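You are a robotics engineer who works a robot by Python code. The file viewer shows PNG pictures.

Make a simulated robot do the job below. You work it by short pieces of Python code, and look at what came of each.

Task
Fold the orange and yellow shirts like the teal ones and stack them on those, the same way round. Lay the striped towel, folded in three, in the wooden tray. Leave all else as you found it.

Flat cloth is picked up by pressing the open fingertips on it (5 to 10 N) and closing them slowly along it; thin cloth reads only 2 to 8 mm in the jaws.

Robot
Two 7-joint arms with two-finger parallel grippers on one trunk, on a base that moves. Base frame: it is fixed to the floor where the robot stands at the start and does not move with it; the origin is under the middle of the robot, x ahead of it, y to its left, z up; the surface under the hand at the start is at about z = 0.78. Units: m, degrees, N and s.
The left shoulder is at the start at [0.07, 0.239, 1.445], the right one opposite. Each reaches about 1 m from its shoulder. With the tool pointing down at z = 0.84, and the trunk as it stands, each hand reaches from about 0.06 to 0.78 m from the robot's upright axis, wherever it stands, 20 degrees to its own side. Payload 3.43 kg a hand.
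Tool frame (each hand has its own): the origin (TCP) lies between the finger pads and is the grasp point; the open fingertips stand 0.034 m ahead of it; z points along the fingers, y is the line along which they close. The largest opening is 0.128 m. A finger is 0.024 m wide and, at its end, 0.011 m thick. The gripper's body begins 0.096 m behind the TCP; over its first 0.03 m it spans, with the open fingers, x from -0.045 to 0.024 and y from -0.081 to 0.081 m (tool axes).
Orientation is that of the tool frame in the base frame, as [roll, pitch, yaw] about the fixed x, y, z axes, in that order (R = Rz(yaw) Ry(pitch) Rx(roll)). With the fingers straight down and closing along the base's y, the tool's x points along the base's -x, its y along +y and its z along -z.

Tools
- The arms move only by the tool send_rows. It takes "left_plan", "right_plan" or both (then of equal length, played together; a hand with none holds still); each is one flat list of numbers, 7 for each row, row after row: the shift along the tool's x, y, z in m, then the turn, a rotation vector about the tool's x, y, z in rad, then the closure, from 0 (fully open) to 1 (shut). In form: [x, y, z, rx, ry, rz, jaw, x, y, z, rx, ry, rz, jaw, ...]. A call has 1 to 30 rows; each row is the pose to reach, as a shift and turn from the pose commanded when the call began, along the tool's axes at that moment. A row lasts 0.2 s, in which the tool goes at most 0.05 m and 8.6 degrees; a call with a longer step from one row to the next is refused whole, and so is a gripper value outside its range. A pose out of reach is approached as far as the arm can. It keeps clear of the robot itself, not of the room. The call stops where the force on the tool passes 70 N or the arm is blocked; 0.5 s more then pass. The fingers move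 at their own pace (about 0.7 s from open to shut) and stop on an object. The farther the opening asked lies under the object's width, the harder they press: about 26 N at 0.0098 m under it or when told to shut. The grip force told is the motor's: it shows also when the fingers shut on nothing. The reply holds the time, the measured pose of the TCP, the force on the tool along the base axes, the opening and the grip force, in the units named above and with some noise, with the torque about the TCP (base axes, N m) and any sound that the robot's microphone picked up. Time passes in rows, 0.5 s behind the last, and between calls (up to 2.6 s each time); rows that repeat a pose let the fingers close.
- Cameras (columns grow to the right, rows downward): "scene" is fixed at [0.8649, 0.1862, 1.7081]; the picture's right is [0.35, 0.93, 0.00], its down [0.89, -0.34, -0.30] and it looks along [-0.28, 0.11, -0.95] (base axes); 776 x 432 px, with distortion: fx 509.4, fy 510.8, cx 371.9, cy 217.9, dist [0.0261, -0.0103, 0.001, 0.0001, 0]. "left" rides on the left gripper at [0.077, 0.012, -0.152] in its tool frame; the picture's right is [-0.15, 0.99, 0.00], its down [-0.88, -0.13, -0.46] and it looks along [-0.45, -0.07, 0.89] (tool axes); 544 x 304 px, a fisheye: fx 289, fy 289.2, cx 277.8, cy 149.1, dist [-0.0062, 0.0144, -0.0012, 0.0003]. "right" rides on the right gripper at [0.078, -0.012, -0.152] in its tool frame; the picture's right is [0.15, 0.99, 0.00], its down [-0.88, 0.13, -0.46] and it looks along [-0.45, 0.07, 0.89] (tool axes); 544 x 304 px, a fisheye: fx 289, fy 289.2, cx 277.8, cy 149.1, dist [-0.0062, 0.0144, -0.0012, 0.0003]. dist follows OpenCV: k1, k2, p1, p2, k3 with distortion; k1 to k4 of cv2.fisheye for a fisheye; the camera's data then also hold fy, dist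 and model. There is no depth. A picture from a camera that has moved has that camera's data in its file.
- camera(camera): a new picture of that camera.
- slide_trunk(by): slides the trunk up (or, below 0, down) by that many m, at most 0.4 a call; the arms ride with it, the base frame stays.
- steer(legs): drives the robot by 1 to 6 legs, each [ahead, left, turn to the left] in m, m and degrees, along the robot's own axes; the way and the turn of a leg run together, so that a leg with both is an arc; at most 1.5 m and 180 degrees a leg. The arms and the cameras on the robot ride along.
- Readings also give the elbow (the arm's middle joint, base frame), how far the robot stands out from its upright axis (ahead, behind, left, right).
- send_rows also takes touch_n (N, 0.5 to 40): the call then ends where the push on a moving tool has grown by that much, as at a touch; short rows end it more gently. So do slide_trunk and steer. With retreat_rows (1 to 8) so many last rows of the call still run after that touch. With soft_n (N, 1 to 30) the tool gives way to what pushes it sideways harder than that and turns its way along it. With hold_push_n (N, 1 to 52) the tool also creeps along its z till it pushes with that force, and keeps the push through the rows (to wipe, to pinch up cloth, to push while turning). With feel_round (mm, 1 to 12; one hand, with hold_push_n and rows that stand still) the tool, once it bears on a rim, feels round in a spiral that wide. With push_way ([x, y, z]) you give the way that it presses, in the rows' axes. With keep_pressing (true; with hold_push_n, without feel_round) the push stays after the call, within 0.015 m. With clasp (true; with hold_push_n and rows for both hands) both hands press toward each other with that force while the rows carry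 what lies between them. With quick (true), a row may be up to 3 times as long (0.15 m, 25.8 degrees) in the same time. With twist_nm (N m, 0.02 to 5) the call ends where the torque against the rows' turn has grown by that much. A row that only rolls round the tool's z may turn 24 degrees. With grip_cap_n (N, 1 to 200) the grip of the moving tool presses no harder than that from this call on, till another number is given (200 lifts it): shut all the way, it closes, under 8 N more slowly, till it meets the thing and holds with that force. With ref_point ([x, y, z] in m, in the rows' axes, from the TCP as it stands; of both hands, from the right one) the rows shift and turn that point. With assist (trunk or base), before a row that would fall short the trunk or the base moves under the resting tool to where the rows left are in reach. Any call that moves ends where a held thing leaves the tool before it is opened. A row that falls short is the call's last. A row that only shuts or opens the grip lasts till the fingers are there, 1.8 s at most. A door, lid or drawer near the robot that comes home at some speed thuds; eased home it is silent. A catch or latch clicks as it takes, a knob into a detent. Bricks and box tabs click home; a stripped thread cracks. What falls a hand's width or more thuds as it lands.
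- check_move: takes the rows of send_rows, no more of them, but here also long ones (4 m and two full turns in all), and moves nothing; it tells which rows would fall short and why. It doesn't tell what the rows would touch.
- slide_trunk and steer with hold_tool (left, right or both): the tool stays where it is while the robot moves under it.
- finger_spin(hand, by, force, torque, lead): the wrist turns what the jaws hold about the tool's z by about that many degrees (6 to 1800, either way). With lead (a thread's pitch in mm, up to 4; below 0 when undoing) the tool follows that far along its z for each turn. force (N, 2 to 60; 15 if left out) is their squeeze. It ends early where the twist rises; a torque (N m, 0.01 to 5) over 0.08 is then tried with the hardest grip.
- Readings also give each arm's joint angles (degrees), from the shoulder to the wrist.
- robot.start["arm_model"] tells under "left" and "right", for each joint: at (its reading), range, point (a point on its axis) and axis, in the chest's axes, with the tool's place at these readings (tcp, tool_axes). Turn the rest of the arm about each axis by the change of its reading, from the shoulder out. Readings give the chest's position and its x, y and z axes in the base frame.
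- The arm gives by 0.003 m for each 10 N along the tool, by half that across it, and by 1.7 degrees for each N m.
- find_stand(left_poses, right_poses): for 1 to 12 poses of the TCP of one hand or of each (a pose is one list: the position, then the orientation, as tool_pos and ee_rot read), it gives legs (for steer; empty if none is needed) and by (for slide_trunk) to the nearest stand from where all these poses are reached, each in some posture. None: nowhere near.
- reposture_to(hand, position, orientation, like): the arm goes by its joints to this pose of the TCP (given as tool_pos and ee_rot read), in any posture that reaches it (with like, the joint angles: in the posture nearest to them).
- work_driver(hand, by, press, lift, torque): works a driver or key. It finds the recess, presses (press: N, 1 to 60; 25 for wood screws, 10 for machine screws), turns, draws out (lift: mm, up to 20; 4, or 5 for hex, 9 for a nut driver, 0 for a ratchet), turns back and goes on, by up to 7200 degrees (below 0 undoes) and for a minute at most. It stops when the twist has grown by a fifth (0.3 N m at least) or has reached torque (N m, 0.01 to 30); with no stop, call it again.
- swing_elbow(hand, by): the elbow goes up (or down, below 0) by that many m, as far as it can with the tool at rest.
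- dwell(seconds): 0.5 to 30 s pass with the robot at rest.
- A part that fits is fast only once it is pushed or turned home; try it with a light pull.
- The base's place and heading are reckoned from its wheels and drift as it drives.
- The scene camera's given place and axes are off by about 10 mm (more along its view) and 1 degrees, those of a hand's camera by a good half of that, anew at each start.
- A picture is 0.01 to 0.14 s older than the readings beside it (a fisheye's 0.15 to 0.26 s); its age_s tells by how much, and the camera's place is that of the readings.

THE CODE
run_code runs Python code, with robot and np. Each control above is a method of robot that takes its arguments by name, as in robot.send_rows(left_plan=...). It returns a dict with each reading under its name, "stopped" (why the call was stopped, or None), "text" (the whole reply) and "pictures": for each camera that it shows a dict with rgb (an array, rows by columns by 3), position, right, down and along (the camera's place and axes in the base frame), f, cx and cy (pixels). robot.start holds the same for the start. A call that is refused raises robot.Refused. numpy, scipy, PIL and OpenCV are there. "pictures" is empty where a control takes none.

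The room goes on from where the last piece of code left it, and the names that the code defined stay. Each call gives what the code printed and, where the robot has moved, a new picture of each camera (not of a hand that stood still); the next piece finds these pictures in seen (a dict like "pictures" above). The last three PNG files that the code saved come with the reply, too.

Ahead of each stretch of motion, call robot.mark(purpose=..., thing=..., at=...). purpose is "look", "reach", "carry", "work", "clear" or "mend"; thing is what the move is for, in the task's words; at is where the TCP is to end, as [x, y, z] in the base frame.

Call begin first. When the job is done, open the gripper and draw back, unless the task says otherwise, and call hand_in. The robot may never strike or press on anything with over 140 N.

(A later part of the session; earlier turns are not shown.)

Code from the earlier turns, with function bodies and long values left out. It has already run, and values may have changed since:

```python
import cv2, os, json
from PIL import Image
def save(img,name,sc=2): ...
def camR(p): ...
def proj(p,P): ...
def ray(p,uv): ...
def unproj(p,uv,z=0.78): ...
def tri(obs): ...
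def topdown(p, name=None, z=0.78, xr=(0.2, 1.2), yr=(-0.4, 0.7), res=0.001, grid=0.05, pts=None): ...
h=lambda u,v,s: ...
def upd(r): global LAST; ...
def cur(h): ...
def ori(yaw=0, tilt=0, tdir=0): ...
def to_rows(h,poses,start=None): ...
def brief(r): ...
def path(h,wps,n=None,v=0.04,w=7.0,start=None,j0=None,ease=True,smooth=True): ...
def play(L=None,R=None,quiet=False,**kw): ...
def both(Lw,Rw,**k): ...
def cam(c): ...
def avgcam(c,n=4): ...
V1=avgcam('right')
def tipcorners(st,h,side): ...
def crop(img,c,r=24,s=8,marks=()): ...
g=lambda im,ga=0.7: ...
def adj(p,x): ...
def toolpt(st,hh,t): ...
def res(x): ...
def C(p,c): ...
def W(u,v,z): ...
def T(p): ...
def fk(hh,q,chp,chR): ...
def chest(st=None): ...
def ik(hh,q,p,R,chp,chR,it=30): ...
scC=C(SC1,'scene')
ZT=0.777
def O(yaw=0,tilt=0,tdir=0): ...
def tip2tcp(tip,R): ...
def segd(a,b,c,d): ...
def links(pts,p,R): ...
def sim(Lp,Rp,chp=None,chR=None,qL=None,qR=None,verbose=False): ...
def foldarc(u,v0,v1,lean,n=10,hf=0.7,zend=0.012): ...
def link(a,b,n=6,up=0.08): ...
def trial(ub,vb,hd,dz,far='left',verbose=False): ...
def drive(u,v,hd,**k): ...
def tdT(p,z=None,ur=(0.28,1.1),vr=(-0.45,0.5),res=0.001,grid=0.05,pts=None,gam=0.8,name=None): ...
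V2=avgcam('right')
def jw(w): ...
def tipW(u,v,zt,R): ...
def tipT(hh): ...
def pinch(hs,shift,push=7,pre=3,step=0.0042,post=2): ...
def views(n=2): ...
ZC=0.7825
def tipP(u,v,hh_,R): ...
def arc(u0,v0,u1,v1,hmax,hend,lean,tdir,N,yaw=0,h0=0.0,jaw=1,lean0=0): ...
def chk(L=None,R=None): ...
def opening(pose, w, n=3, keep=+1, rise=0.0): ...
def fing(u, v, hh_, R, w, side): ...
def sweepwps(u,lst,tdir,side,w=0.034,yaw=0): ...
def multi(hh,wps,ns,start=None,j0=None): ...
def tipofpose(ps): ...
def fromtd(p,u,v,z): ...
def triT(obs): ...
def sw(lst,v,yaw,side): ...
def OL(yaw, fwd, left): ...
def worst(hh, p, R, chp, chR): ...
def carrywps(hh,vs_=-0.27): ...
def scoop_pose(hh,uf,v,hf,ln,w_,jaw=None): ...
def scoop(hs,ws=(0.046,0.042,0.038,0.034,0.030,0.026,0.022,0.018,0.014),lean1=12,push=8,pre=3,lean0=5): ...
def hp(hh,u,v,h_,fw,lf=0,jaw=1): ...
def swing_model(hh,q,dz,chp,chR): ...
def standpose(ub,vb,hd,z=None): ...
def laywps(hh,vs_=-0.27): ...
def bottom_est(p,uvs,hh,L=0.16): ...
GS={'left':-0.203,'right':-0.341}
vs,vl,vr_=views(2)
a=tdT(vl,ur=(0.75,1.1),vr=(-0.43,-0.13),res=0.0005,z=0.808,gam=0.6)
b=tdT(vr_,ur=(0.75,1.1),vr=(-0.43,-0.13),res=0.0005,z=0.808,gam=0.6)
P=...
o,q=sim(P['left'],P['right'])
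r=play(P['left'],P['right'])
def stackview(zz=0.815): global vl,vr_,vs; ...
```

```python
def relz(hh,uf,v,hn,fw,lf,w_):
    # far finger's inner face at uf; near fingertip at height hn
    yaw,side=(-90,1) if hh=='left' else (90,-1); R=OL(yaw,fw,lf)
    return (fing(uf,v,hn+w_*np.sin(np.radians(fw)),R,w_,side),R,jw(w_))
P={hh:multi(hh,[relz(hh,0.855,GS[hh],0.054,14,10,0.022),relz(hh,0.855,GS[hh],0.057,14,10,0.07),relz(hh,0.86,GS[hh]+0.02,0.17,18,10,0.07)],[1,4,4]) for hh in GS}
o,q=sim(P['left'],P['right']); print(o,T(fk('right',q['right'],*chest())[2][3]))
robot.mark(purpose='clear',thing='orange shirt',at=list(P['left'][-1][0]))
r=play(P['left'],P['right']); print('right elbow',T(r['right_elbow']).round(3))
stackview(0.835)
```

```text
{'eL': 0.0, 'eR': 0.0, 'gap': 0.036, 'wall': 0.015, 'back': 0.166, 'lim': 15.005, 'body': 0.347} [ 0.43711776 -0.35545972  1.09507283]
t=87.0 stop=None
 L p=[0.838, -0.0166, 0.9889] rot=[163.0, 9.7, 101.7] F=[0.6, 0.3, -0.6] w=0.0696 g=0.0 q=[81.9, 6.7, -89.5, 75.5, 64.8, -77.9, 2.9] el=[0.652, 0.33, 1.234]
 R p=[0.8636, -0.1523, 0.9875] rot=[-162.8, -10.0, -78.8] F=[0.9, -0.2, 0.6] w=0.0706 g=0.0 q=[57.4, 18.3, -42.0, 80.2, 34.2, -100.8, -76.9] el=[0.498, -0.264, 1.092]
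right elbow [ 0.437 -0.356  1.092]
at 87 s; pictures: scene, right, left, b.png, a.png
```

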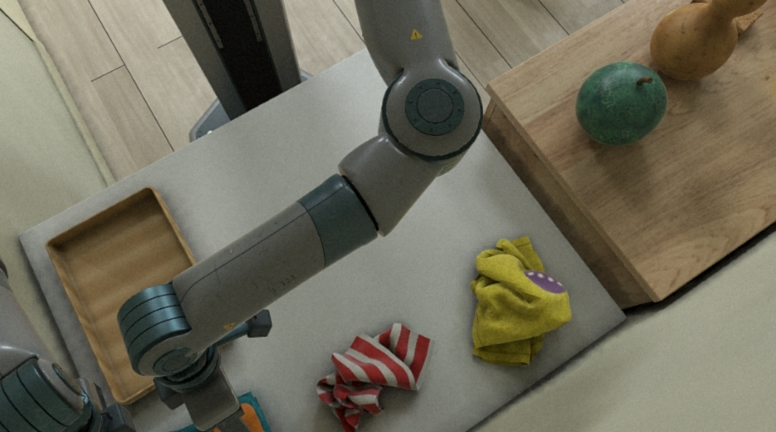

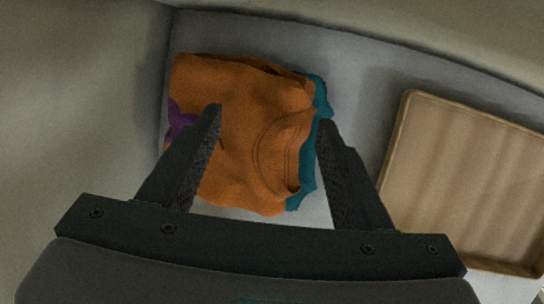

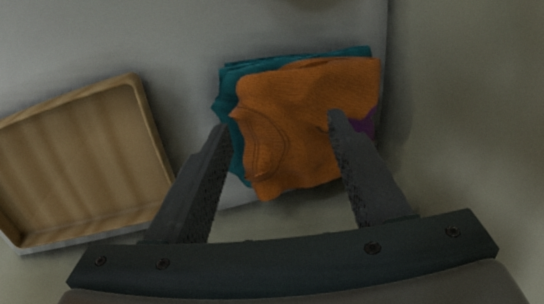

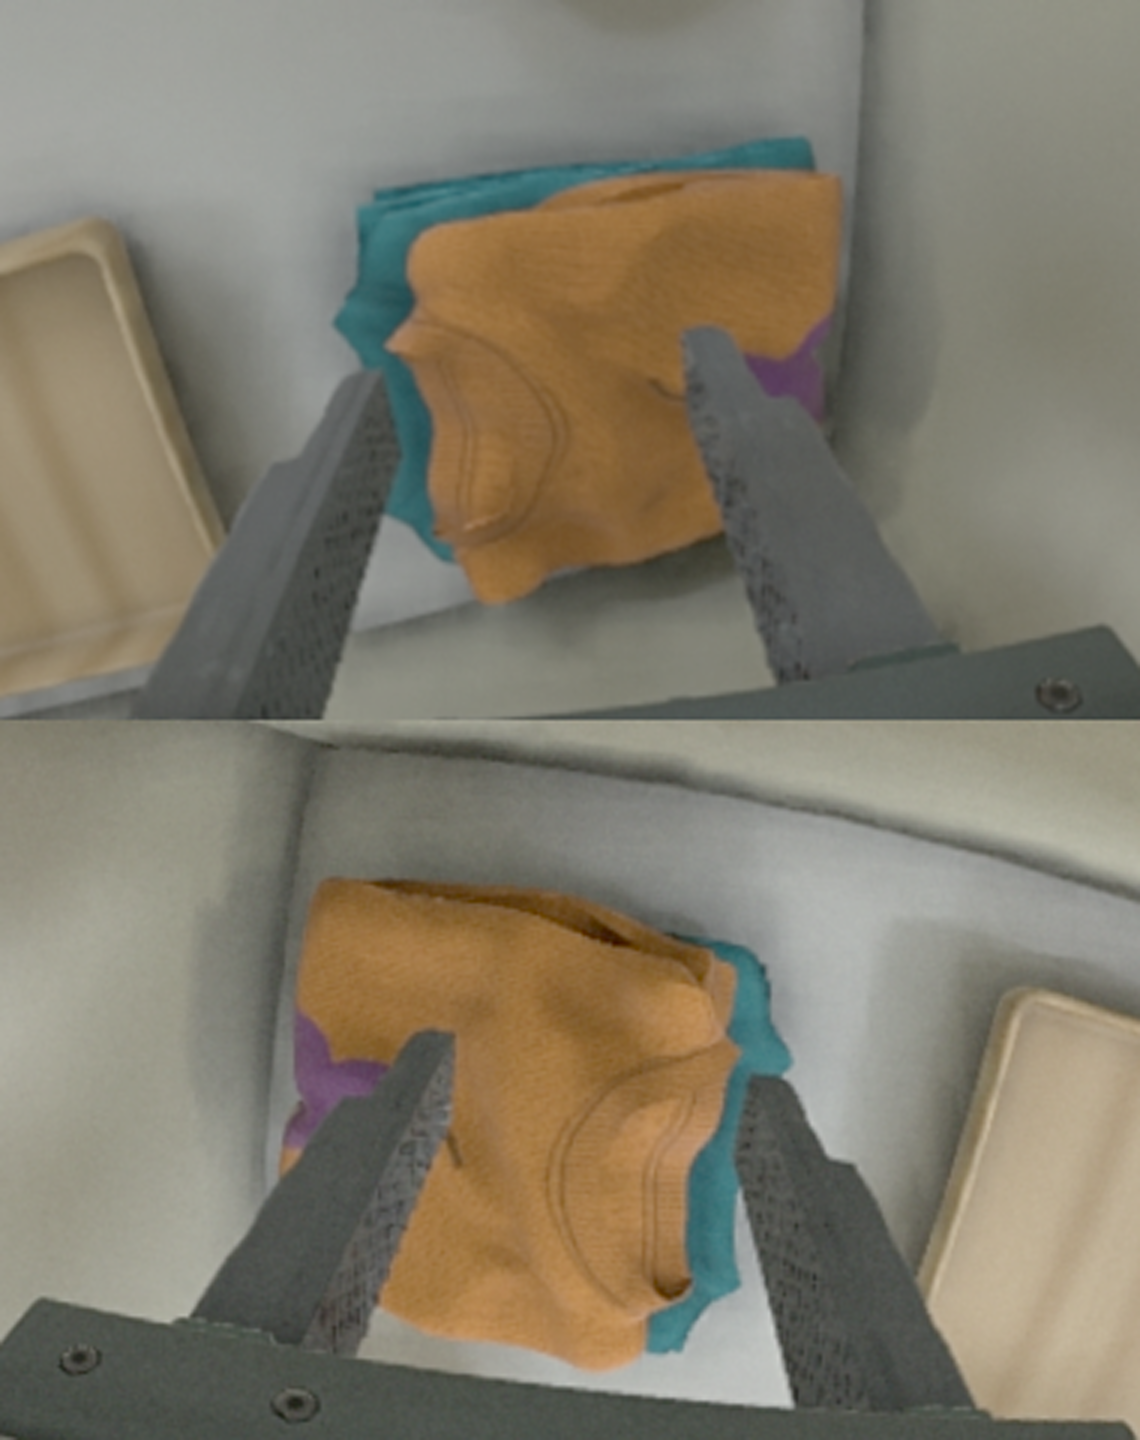

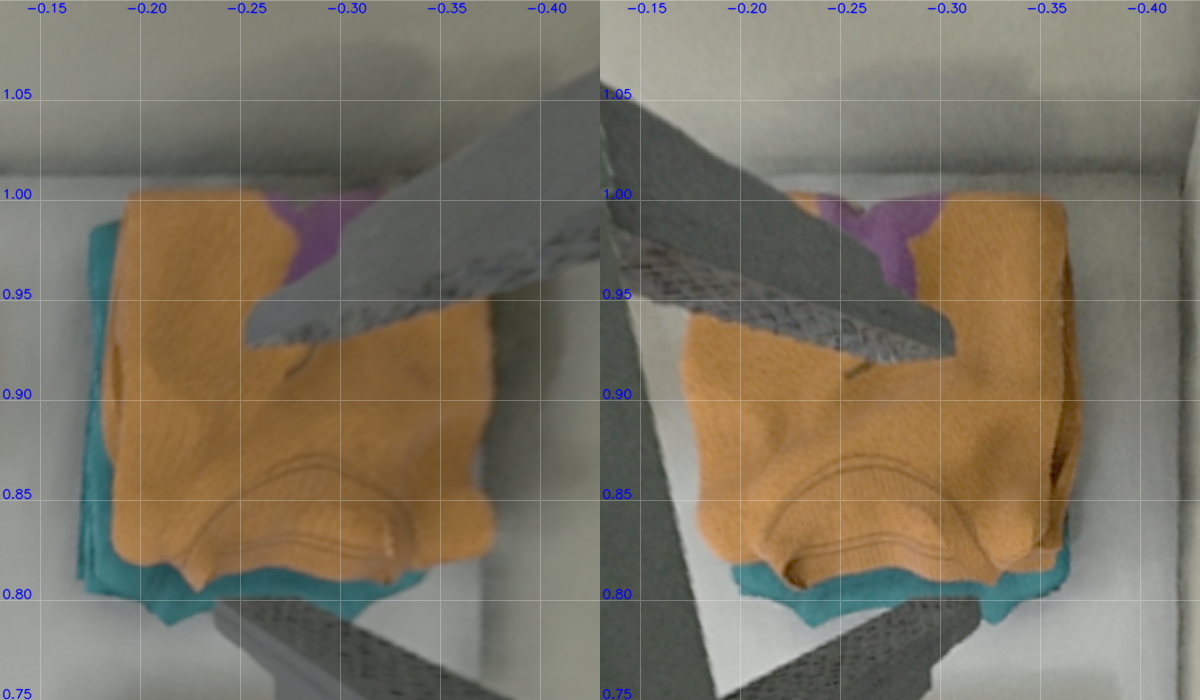

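```python
zz=0.835
def pair(a,b): return triT([(vl,fromtd(vl,a[0],a[1],zz)),(vr_,fromtd(vr_,b[0],b[1],zz))])
print('neck tip L',pair((0.805,-0.2305),(0.808,-0.221)))
print('neck tip R',pair((0.808,-0.325),(0.808,-0.328)))
print('seam apex',pair((0.872,-0.286),(0.873,-0.265)))
print('stem end',pair((0.911,-0.273),(0.911,-0.253)))
print('teal tip L',pair((0.787,-0.2145),(0.786,-0.237)))
def sweepstereo(pa,pb,ur,vr,zs,res=0.001,win=15):
    cs=[]
    def prep(p_,z):
        im=tdT(p_,z=z,ur=ur,vr=vr,res=res,grid=0,gam=1).astype(np.float32).sum(2); im=np.log(im+5)
        return cv2.GaussianBlur(im,(0,0),0.8)-cv2.GaussianBlur(im,(0,0),6)
    for z in zs:
        A,B=prep(pa,z),prep(pb,z); f=lambda x_:cv2.GaussianBlur(x_,(0,0),win/2.5)
        cs.append(f(A*B)/np.sqrt(f(A*A)*f(B*B)+1e-9))
    cs=np.array(cs); return zs[cs.argmax(0)],cs.max(0)
zs=np.arange(0.80,0.875,0.002)
Z,cf=sweepstereo(vl,vr_,(0.78,1.03),(-0.39,-0.16),zs,win=25)
print(((Z[::15,::15]-ZC)*1000*(cf[::15,::15]>0.4)).round().astype(int))
save(g(np.hstack([vl['rgb'][40:210,200:390],vr_['rgb'][45:215,160:350]]),0.6),'b.png',4)
```

```text
neck tip L (array([ 0.8057, -0.2255,  0.0621]), [array([ 1.2, -0.2]), array([1.1, 0.3])])
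neck tip R (array([ 0.8083, -0.3276,  0.0495]), [array([ 0., -0.]), array([0., 0.])])
seam apex (array([ 0.8664, -0.2716,  0.0725]), [array([ 0.4, -0. ]), array([0.4, 0.1])])
stem end (array([ 0.9027, -0.26  ,  0.0717]), [array([ 0.1, -0. ]), array([0.1, 0. ])])
teal tip L (array([ 0.7871, -0.2265,  0.0272]), [array([-0.1,  0. ]), array([-0.2, -0. ])])
[[ 0  0 68  0 52 52 52 52 52 36 64 62 52 92 92  0]
 [ 0  0  0  0  0 54 50 70 56 92 80 66 50  0  0  0]
 [ 0  0  0  0  0 56  0 78  0 92  0 66  0  0  0  0]
 [ 0  0  0  0  0  0  0  0  0  0  0  0  0  0  0  0]
 [ 0  0  0  0  0  0  0  0  0  0  0  0  0  0  0  0]
 [ 0  0  0  0  0  0  0  0  0  0  0  0  0  0  0  0]
 [36  0  0  0  0  0  0  0  0  0  0  0  0  0 66  0]
 [92 92  0  0  0  0  0  0  0  0  0  0  0 66 66 68]
 [92 90 90  0  0  0 72 70  0  0  0  0 68 68 68 68]
 [38 90 90 76 74 72 72 72 70  0  0 72 66 66 68 68]
 [42 76 76 74 72 72 72 74 74 72 74 72 66 66 66 66]
 [42 76 76 74 72 74 76 76 74 72 72 72 68 68 68 70]
 [ 0 74 74 72 72 74 76 76 70 72 72 72 70 68 22 70]
 [ 0 72 70 36  0  0 46 44 46 64  0 72  0  0 22 72]
 [20 20  0 36 38 42 44 44 46 48 50  0  0  0  0 70]
 [18 20 22 30 30  0  0  0 46 46  0  0 26 26 28 72]
 [ 0 18 22 28 28 28  0  0  0  0  0  0  0 26 26 80]]
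at 87 s; pictures: b.png
```

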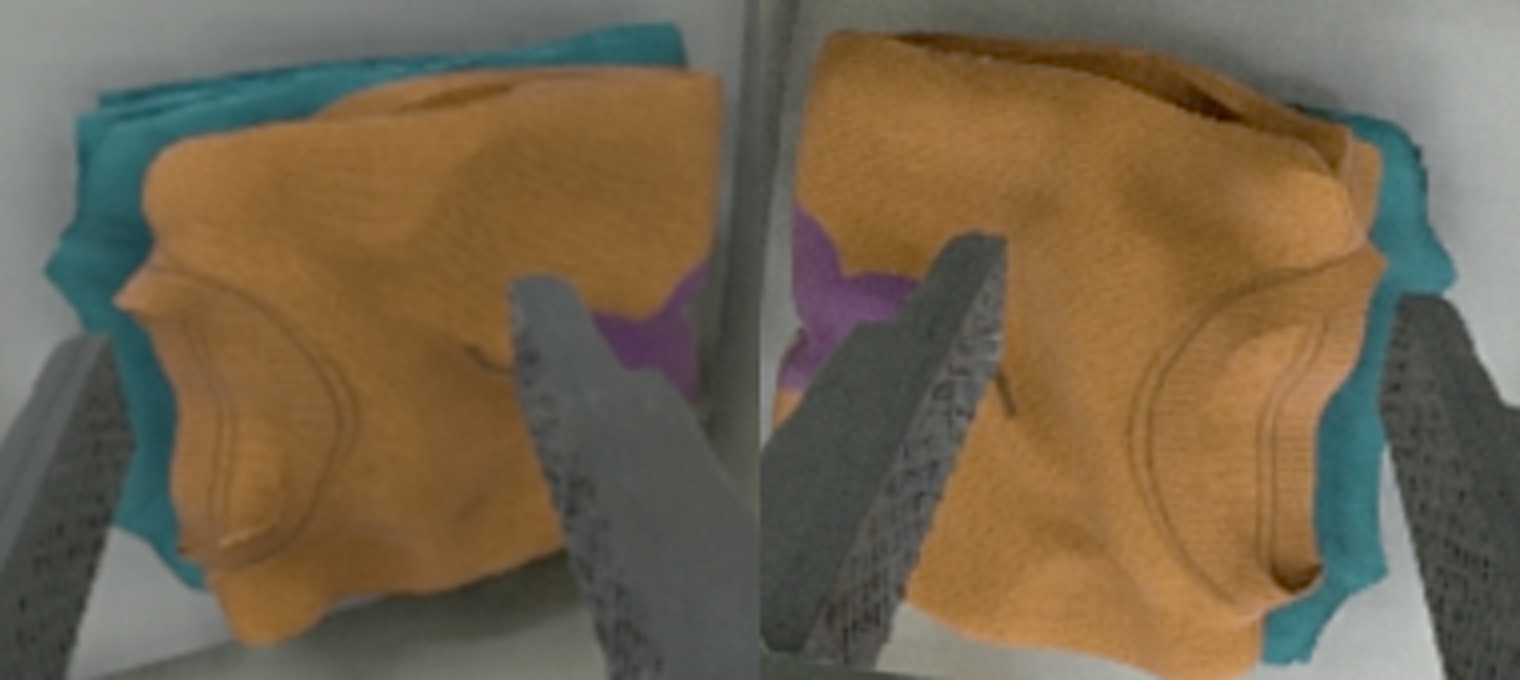

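```python
GP={'left':-0.207,'right':-0.338}
P={hh:multi(hh,[hp(hh,0.848,GP[hh],0.085,14,10,jw(0.016)),hp(hh,0.838,GP[hh],0.052,12,10,jw(0.016)),hp(hh,0.828,GP[hh],0.050,12,10,jw(0.016))],[3,3,2]) for hh in GS}
o,q=sim(P['left'],P['right']); print(o,T(fk('right',q['right'],*chest())[2][3]))
robot.mark(purpose='work',thing='orange shirt',at=list(P['left'][-1][0]))
r=play(P['left'],P['right']); print('right elbow',T(r['right_elbow']).round(3),tipT('left').round(3),tipT('right').round(3))
P={hh:multi(hh,[hp(hh,0.832,GP[hh]+0.003,0.085,14,10),hp(hh,0.87,GP[hh]+0.04,0.15,18,10,jw(0.07))],[2,3]) for hh in GS}
o,q=sim(P['left'],P['right']); print(o,T(fk('right',q['right'],*chest())[2][3]))
robot.mark(purpose='clear',thing='orange shirt',at=list(P['left'][-1][0]))
r=play(P['left'],P['right']); print('right elbow',T(r['right_elbow']).round(3))
stackview(0.84)
Z,cf=sweepstereo(vl,vr_,(0.78,1.03),(-0.39,-0.16),zs,win=25)
print(((Z[::15,::15]-ZC)*1000*(cf[::15,::15]>0.4)).round().astype(int))
```

```text
{'eL': 0.0, 'eR': 0.0, 'gap': 0.029, 'wall': 0.02, 'back': 0.163, 'lim': 19.168, 'body': 0.346} [ 0.43715101 -0.32952826  1.06140908]
t=89.2 stop=None
 L p=[0.8446, -0.0367, 0.8659] rot=[167.6, 10.3, 101.3] F=[1.3, 0.7, 2.7] w=0.0158 g=0.1 q=[72.3, 1.0, -91.1, 59.0, 64.1, -67.6, -6.2] el=[0.63, 0.29, 1.164]
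 R p=[0.8714, -0.1633, 0.8667] rot=[-167.5, -10.0, -78.4] F=[2.9, 0.3, 6.3] w=0.0158 g=0.1 q=[53.4, 15.5, -45.3, 65.4, 31.7, -89.1, -81.0] el=[0.49, -0.241, 1.063]
right elbow [ 0.433 -0.332  1.063] [ 0.828 -0.207  0.056] [ 0.83  -0.337  0.057]
{'eL': 0.0, 'eR': 0.0, 'gap': 0.029, 'wall': 0.022, 'back': 0.151, 'lim': 21.414, 'body': 0.352} [ 0.46670553 -0.32154047  1.09907566]
t=90.8 stop=None
 L p=[0.8745, 0.0097, 0.9633] rot=[162.1, 9.9, 100.9] F=[0.7, 0.7, 0.2] w=0.0700 g=0.1 q=[80.0, 8.4, -89.9, 70.7, 63.7, -73.8, -3.1] el=[0.651, 0.342, 1.22]
 R p=[0.9006, -0.1192, 0.9626] rot=[-162.6, -9.8, -79.2] F=[0.4, -0.2, 1.0] w=0.0700 g=0.0 q=[59.4, 12.6, -44.3, 69.3, 31.8, -94.6, -77.5] el=[0.519, -0.224, 1.099]
right elbow [ 0.465 -0.321  1.099]
[[54  0  0  0 60 58 56 38 36 92  0  0 60  0  0  0]
 [ 0  0  0  0  0  0 56 54 40  0  0  0  0  0  0  0]
 [90  0  0  0  0  0  0  0  0  0  0  0  0  0  0  0]
 [ 0  0  0  0  0  0  0  0  0  0  0  0  0  0  0  0]
 [24  0  0  0  0  0  0  0  0  0  0  0  0  0  0  0]
 [30  0  0  0  0 74  0  0  0  0  0  0 76  0 84  0]
 [32 92  0  0  0 74  0  0  0 66 66 66 74 68 68  0]
 [30 88 70  0 72 72 68 68 66 64 64  0  0 66 68 68]
 [84 84  0 72 70 70 66 66 66 64  0 70  0 66 66 66]
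 [44 44 74 70 70 68 66 66 66 66  0  0  0 64 64 76]
 [42 74 74 70 70 68 66 66 66  0  0  0 64 64 64 64]
 [40 74 74  0  0  0 70 70 70 70  0  0 66 66 66  0]
 [74 74 74  0  0  0  0  0  0  0  0 70 66 66  0  0]
 [ 0  0  0  0  0  0  0  0  0  0  0  0  0  0  0  0]
 [ 0 64 64  0  0  0  0  0  0  0  0  0  0  0  0  0]
 [ 0 64  0  0  0  0  0  0  0  0  0  0  0  0  0  0]
 [ 0  0  0  0  0  0  0  0  0  0  0  0  0  0  0  0]]
at 91 s; pictures: scene, right, left, b.png, a.png
```

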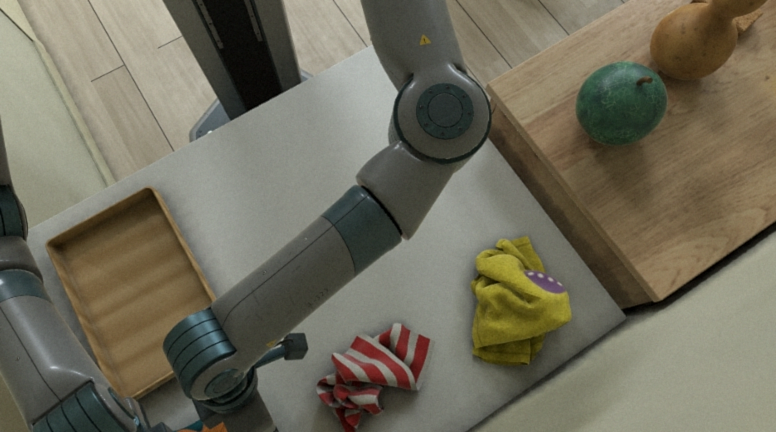

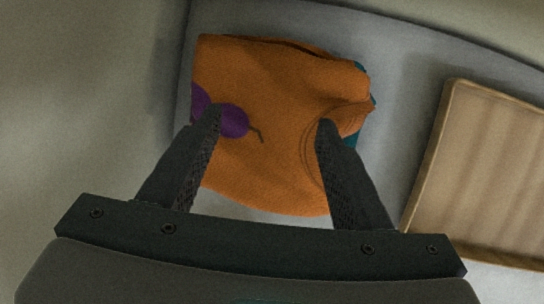

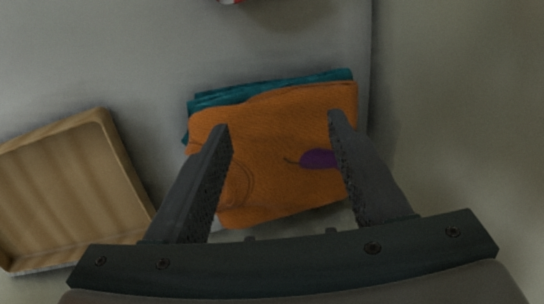

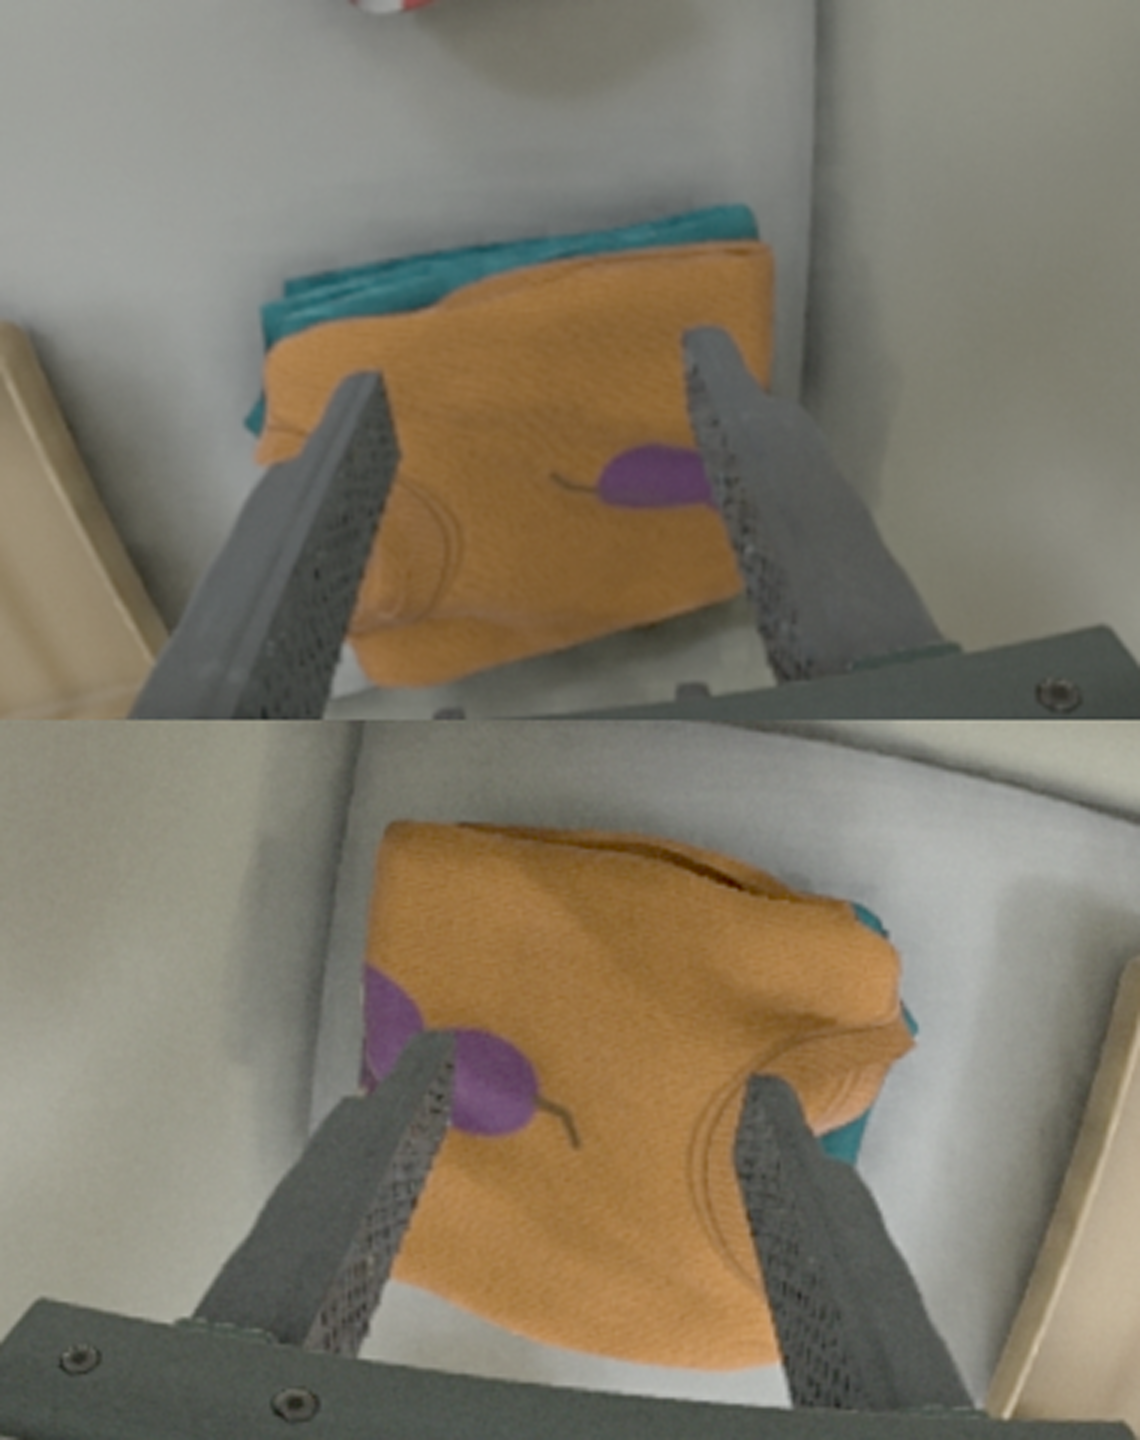

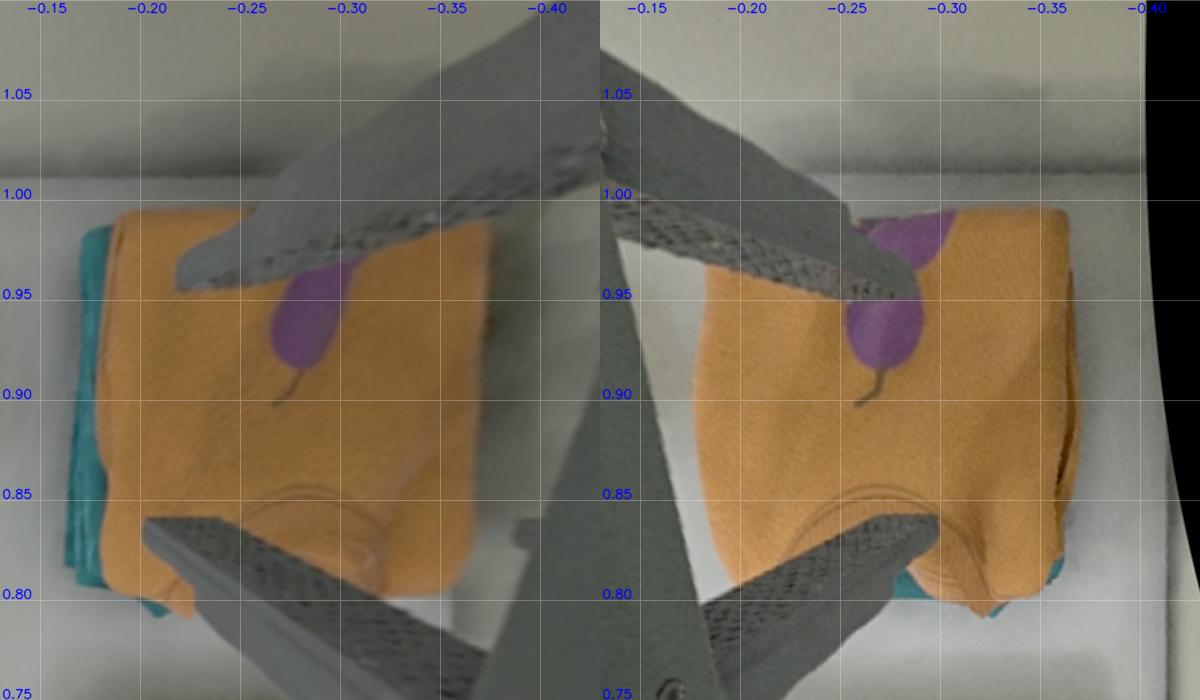

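```python
vs=C(avgcam('scene',12),'scene')
def sharp(im,s=1.2,a=0.8):
    f=im.astype(np.float32); return np.clip(f+a*(f-cv2.GaussianBlur(f,(0,0),s)),0,255).astype(np.uint8)
v2=dict(vs); v2['rgb']=sharp(vs['rgb'])
tdT(v2,name='a.png',ur=(0.78,1.06),vr=(0.15,0.43),res=0.00028,z=0.80,gam=0.7)
tdT(v2,name='b.png',ur=(0.78,1.0),vr=(-0.12,0.16),res=0.00028,z=0.80,gam=0.7)
save(g(np.hstack([V1['rgb'][90:200,450:544],V2['rgb'][70:180,450:544]]),0.65),'c.png',8)
```

```text
at 91 s; pictures: a.png, b.png, c.png
```

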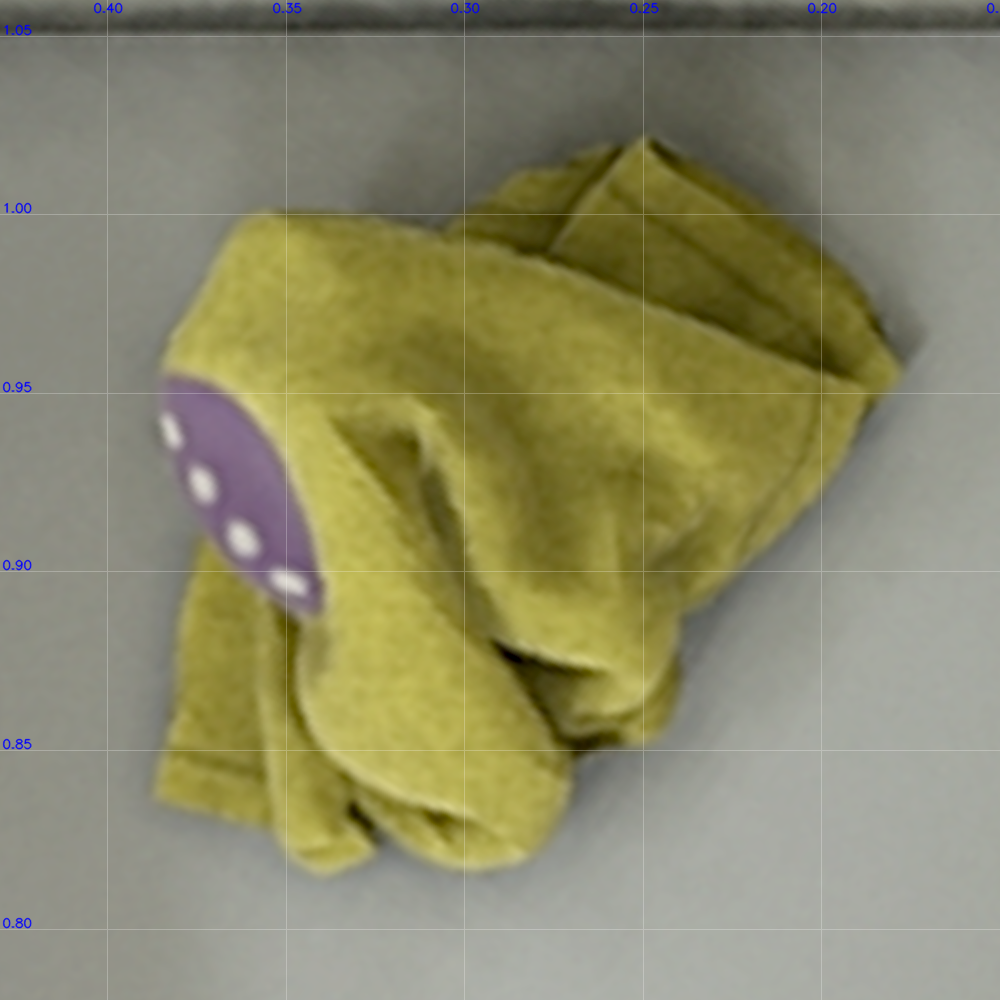

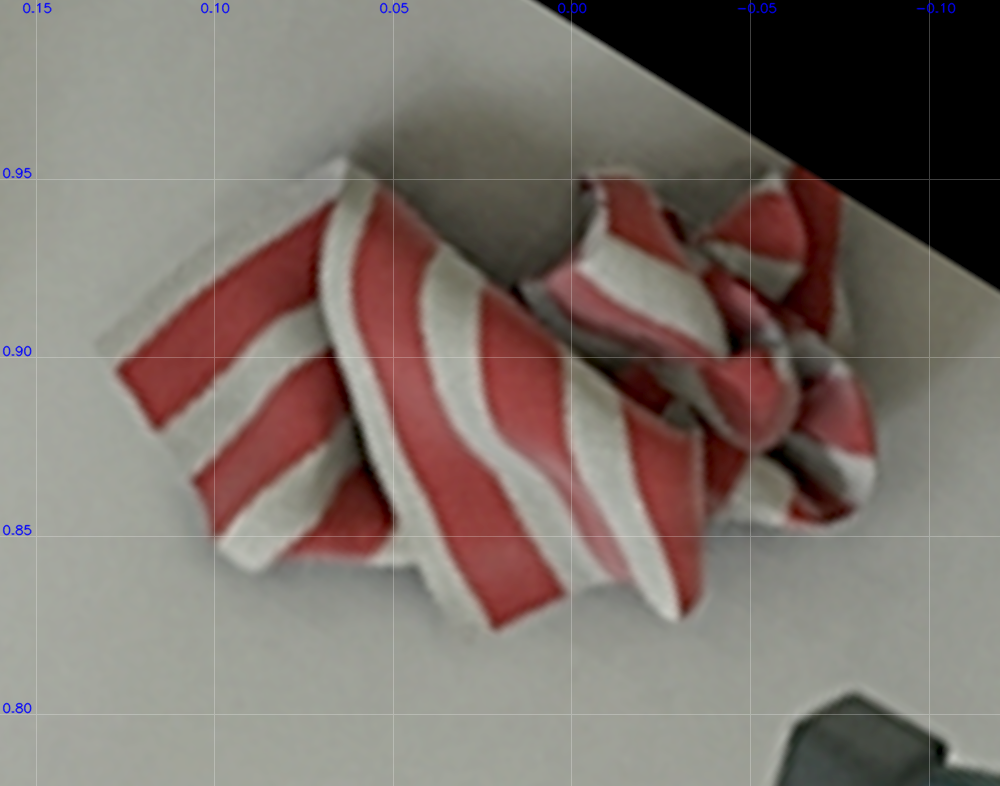

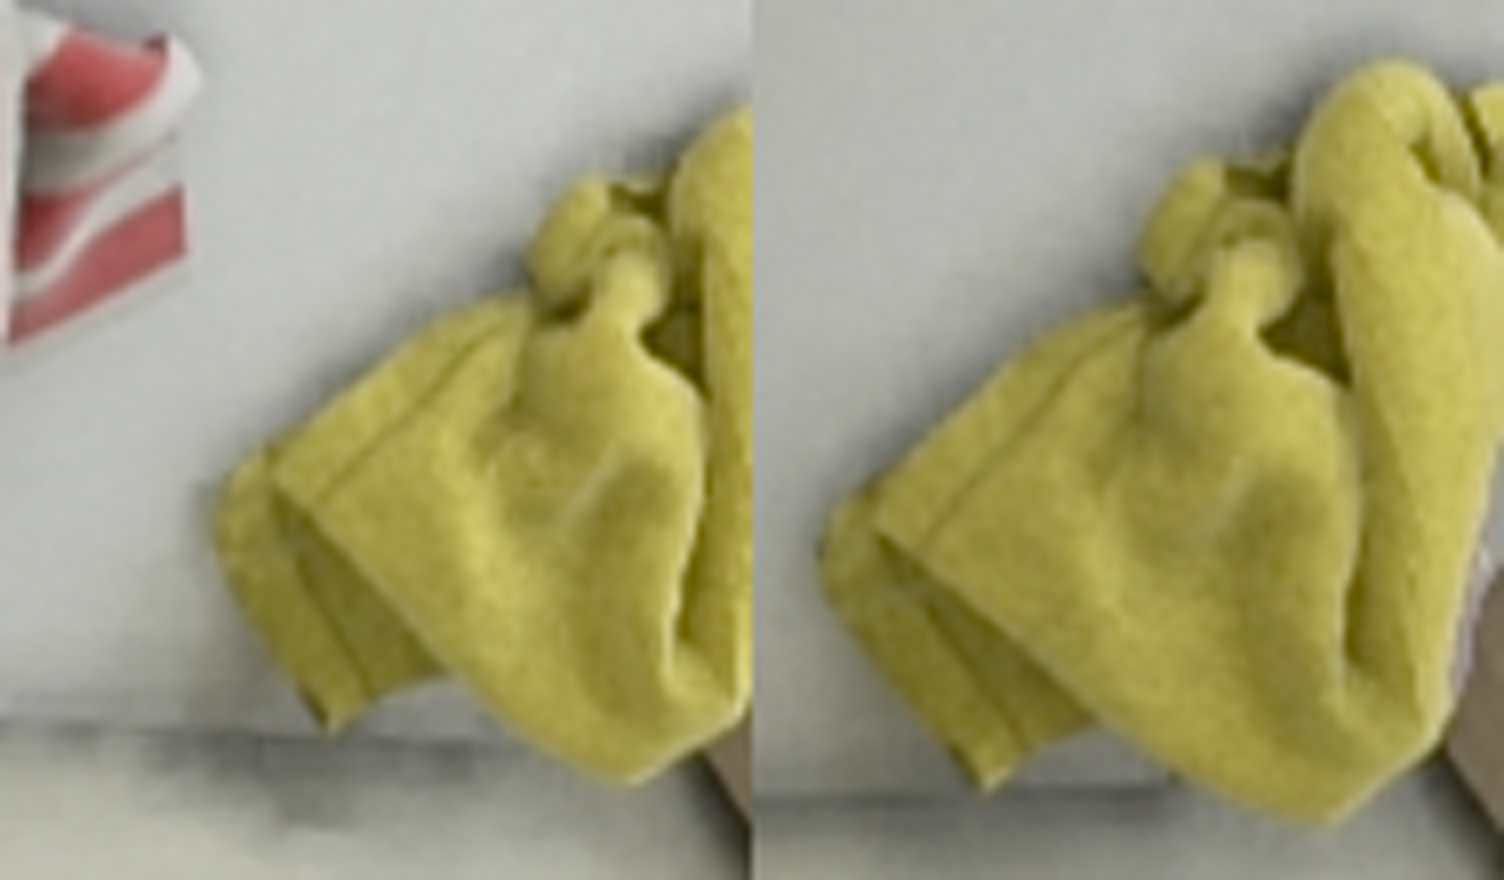

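```python
robot.mark(purpose='reach',thing='yellow shirt',at=list(tipP(0.93,0.22,0.15,O())))
r=drive(0.14,0.13,0); print(tipT('left').round(3),tipT('right').round(3),T(r['right_elbow']).round(3))
RA=O(-40,14,-40)
print(T(RA.apply([0,1,0])).round(2),T(RA.apply([1,0,0])).round(2))
Lp=path('left',[(tipP(0.925,0.24,0.16,RA),RA,jw(0.06))])
RB=O(30,10,0)
Rp=path('right',[(tipP(0.72,-0.02,0.2,RB),RB,jw(0.06))])
n=max(len(Lp),len(Rp)); Lp=path('left',[(tipP(0.925,0.24,0.16,RA),RA,jw(0.06))],n=n);Rp=path('right',[(tipP(0.72,-0.02,0.2,RB),RB,jw(0.06))],n=n)
chk(Lp,Rp); print(n,sim(Lp,Rp,verbose=True)[0])
```

```text
t=92.4 stop=None
 L p=[0.868, 0.2775, 0.9627] rot=[162.1, 9.8, 120.7] F=[0.9, 0.7, 1.0] w=0.0700 g=0.0 q=[80.0, 8.4, -89.9, 70.6, 63.7, -73.8, -3.2] el=[0.545, 0.515, 1.22]
 R p=[0.9361, 0.1641, 0.9619] rot=[-162.6, -9.8, -59.4] F=[0.9, 0.1, 1.3] w=0.0700 g=0.1 q=[59.4, 12.6, -44.3, 69.3, 31.8, -94.6, -77.5] el=[0.612, -0.063, 1.099]
base [0.1444 0.1335 0.    ] 0.09999999999999964 [0.86, 0.3, 0.34, 0.4]
[0.917 0.1   0.154] [ 0.962 -0.024  0.153] [ 0.588 -0.182  1.099]
[ 0.64  0.77 -0.  ] [-0.74  0.62 -0.24]
every row is in reach
0 gap 0.033 [ 80.   9. -89.  70.  64. -73.  -4.] [0.64 0.4  1.22] [ 59.  12. -44.  70.  31. -96. -74.] [ 0.59 -0.18  1.09]
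1 gap 0.036 [ 80.  10. -89.  70.  65. -74.  -3.] [0.64 0.41 1.22] [  57.   13.  -42.   75.   30. -100.  -66.] [ 0.58 -0.19  1.08]
2 gap 0.041 [ 79.  11. -88.  70.  66. -74.  -2.] [0.63 0.42 1.22] [  55.   13.  -41.   79.   30. -104.  -59.] [ 0.58 -0.19  1.07]
3 gap 0.048 [ 79.  13. -87.  70.  67. -74.  -1.] [0.63 0.43 1.22] [  54.   14.  -40.   84.   30. -108.  -51.] [ 0.57 -0.19  1.07]
4 gap 0.059 [ 79.  14. -86.  70.  68. -74.   0.] [0.63 0.44 1.22] [  53.   15.  -40.   88.   32. -110.  -42.] [ 0.56 -0.2   1.06]
5 gap 0.073 [ 79.  15. -86.  70.  69. -75.   1.] [0.63 0.45 1.22] [  54.   17.  -42.   92.   36. -112.  -31.] [ 0.56 -0.22  1.06]
6 gap 0.091 [ 79.  16. -85.  70.  70. -75.   2.] [0.63 0.45 1.21] [  55.   19.  -45.   95.   41. -113.  -20.] [ 0.56 -0.23  1.07]
7 gap 0.110 [ 79.  18. -84.  70.  72. -75.   2.] [0.63 0.46 1.21] [  56.   22.  -48.   99.   45. -113.   -9.] [ 0.56 -0.25  1.08]
8 gap 0.131 [ 78.  19. -83.  70.  73. -75.   3.] [0.62 0.47 1.21] [  56.   24.  -50.  103.   49. -113.    2.] [ 0.56 -0.26  1.09]
9 gap 0.150 [ 78.  20. -83.  70.  74. -75.   4.] [0.62 0.48 1.21] [  57.   26.  -52.  106.   53. -113.   13.] [ 0.56 -0.28  1.09]
10 gap 0.170 [ 78.  21. -82.  69.  75. -76.   4.] [0.62 0.49 1.21] [  58.   27.  -53.  110.   56. -114.   23.] [ 0.56 -0.29  1.1 ]
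11 gap 0.190 [ 78.  22. -81.  69.  76. -76.   5.] [0.62 0.49 1.21] [  58.   29.  -54.  114.   59. -114.   33.] [ 0.55 -0.3   1.1 ]
12 gap 0.201 [ 78.  22. -81.  68.  77. -76.   5.] [0.62 0.5  1.21] [  58.   29.  -55.  115.   60. -114.   38.] [ 0.55 -0.3   1.11]
13 {'eL': 0.0, 'eR': 0.0, 'gap': 0.033, 'wall': 0.069, 'back': 0.078, 'lim': 1.399, 'body': 0.36}
at 92 s; pictures: scene, right, left
```

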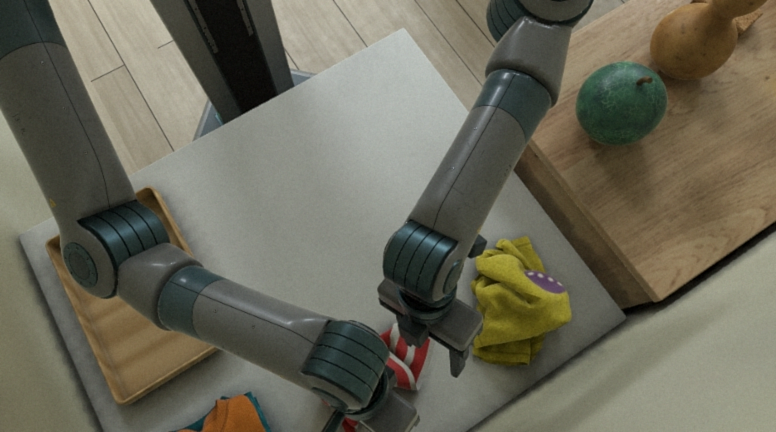

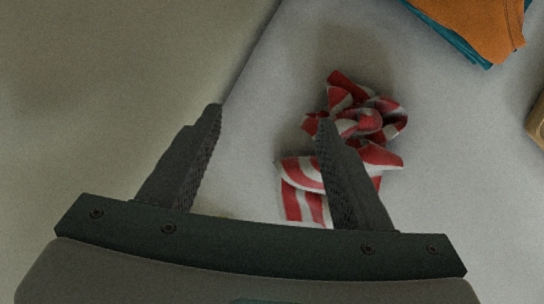

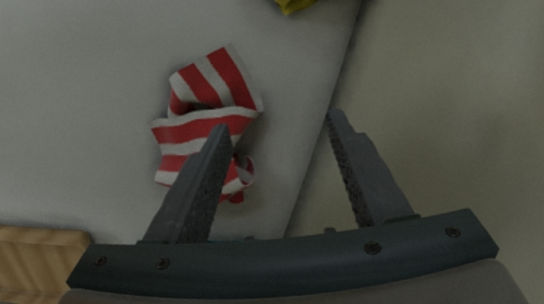

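```python
TOW={'l':C(avgcam('left',3),'left'),'r':C(avgcam('right',3),'right')}
RB=O(55,22,45)
Lw=[(tipP(0.925,0.27,0.17,RA),RA,jw(0.06))];Rw=[(tipP(0.78,0.03,0.19,RB),RB,jw(0.06))]
Lp,Rp=both(Lw,Rw)
chk(Lp,Rp); print(sim(Lp,Rp)[0])
r=play(Lp,Rp)
vs,vl,vr_=views(4)
save(g(sharp(vl['rgb'][0:250,100:460]),0.6),'a.png',4);save(g(vr_['rgb'][0:250,100:460],0.6),'b.png',4)
print('gourd',T(unproj(scC,[(693,42)],0.95)),T(unproj(scC,[(738,0)],1.06)))
```

```text
every row is in reach
{'eL': 0.0, 'eR': 0.0, 'gap': 0.037, 'wall': 0.151, 'back': 0.078, 'lim': 3.407, 'body': 0.335}
t=94.9 stop=None
 L p=[0.8468, 0.451, 0.9852] rot=[-179.9, 14.2, 151.2] F=[0.4, 0.2, 0.2] w=0.0607 g=0.0 q=[77.9, 25.9, -79.3, 71.2, 76.8, -77.0, 4.4] el=[0.491, 0.635, 1.216]
 R p=[0.7514, 0.172, 1.0043] rot=[-176.0, 21.7, -113.0] F=[-0.3, 0.1, 1.2] w=0.0611 g=0.1 q=[45.5, 21.0, -35.1, 109.8, 49.0, -107.4, -2.8] el=[0.559, -0.14, 1.028]
gourd [[0.71782734 0.78203802 0.95      ]] [[0.72209986 0.78091532 1.06      ]]
at 95 s; pictures: scene, right, left, a.png, b.png
```

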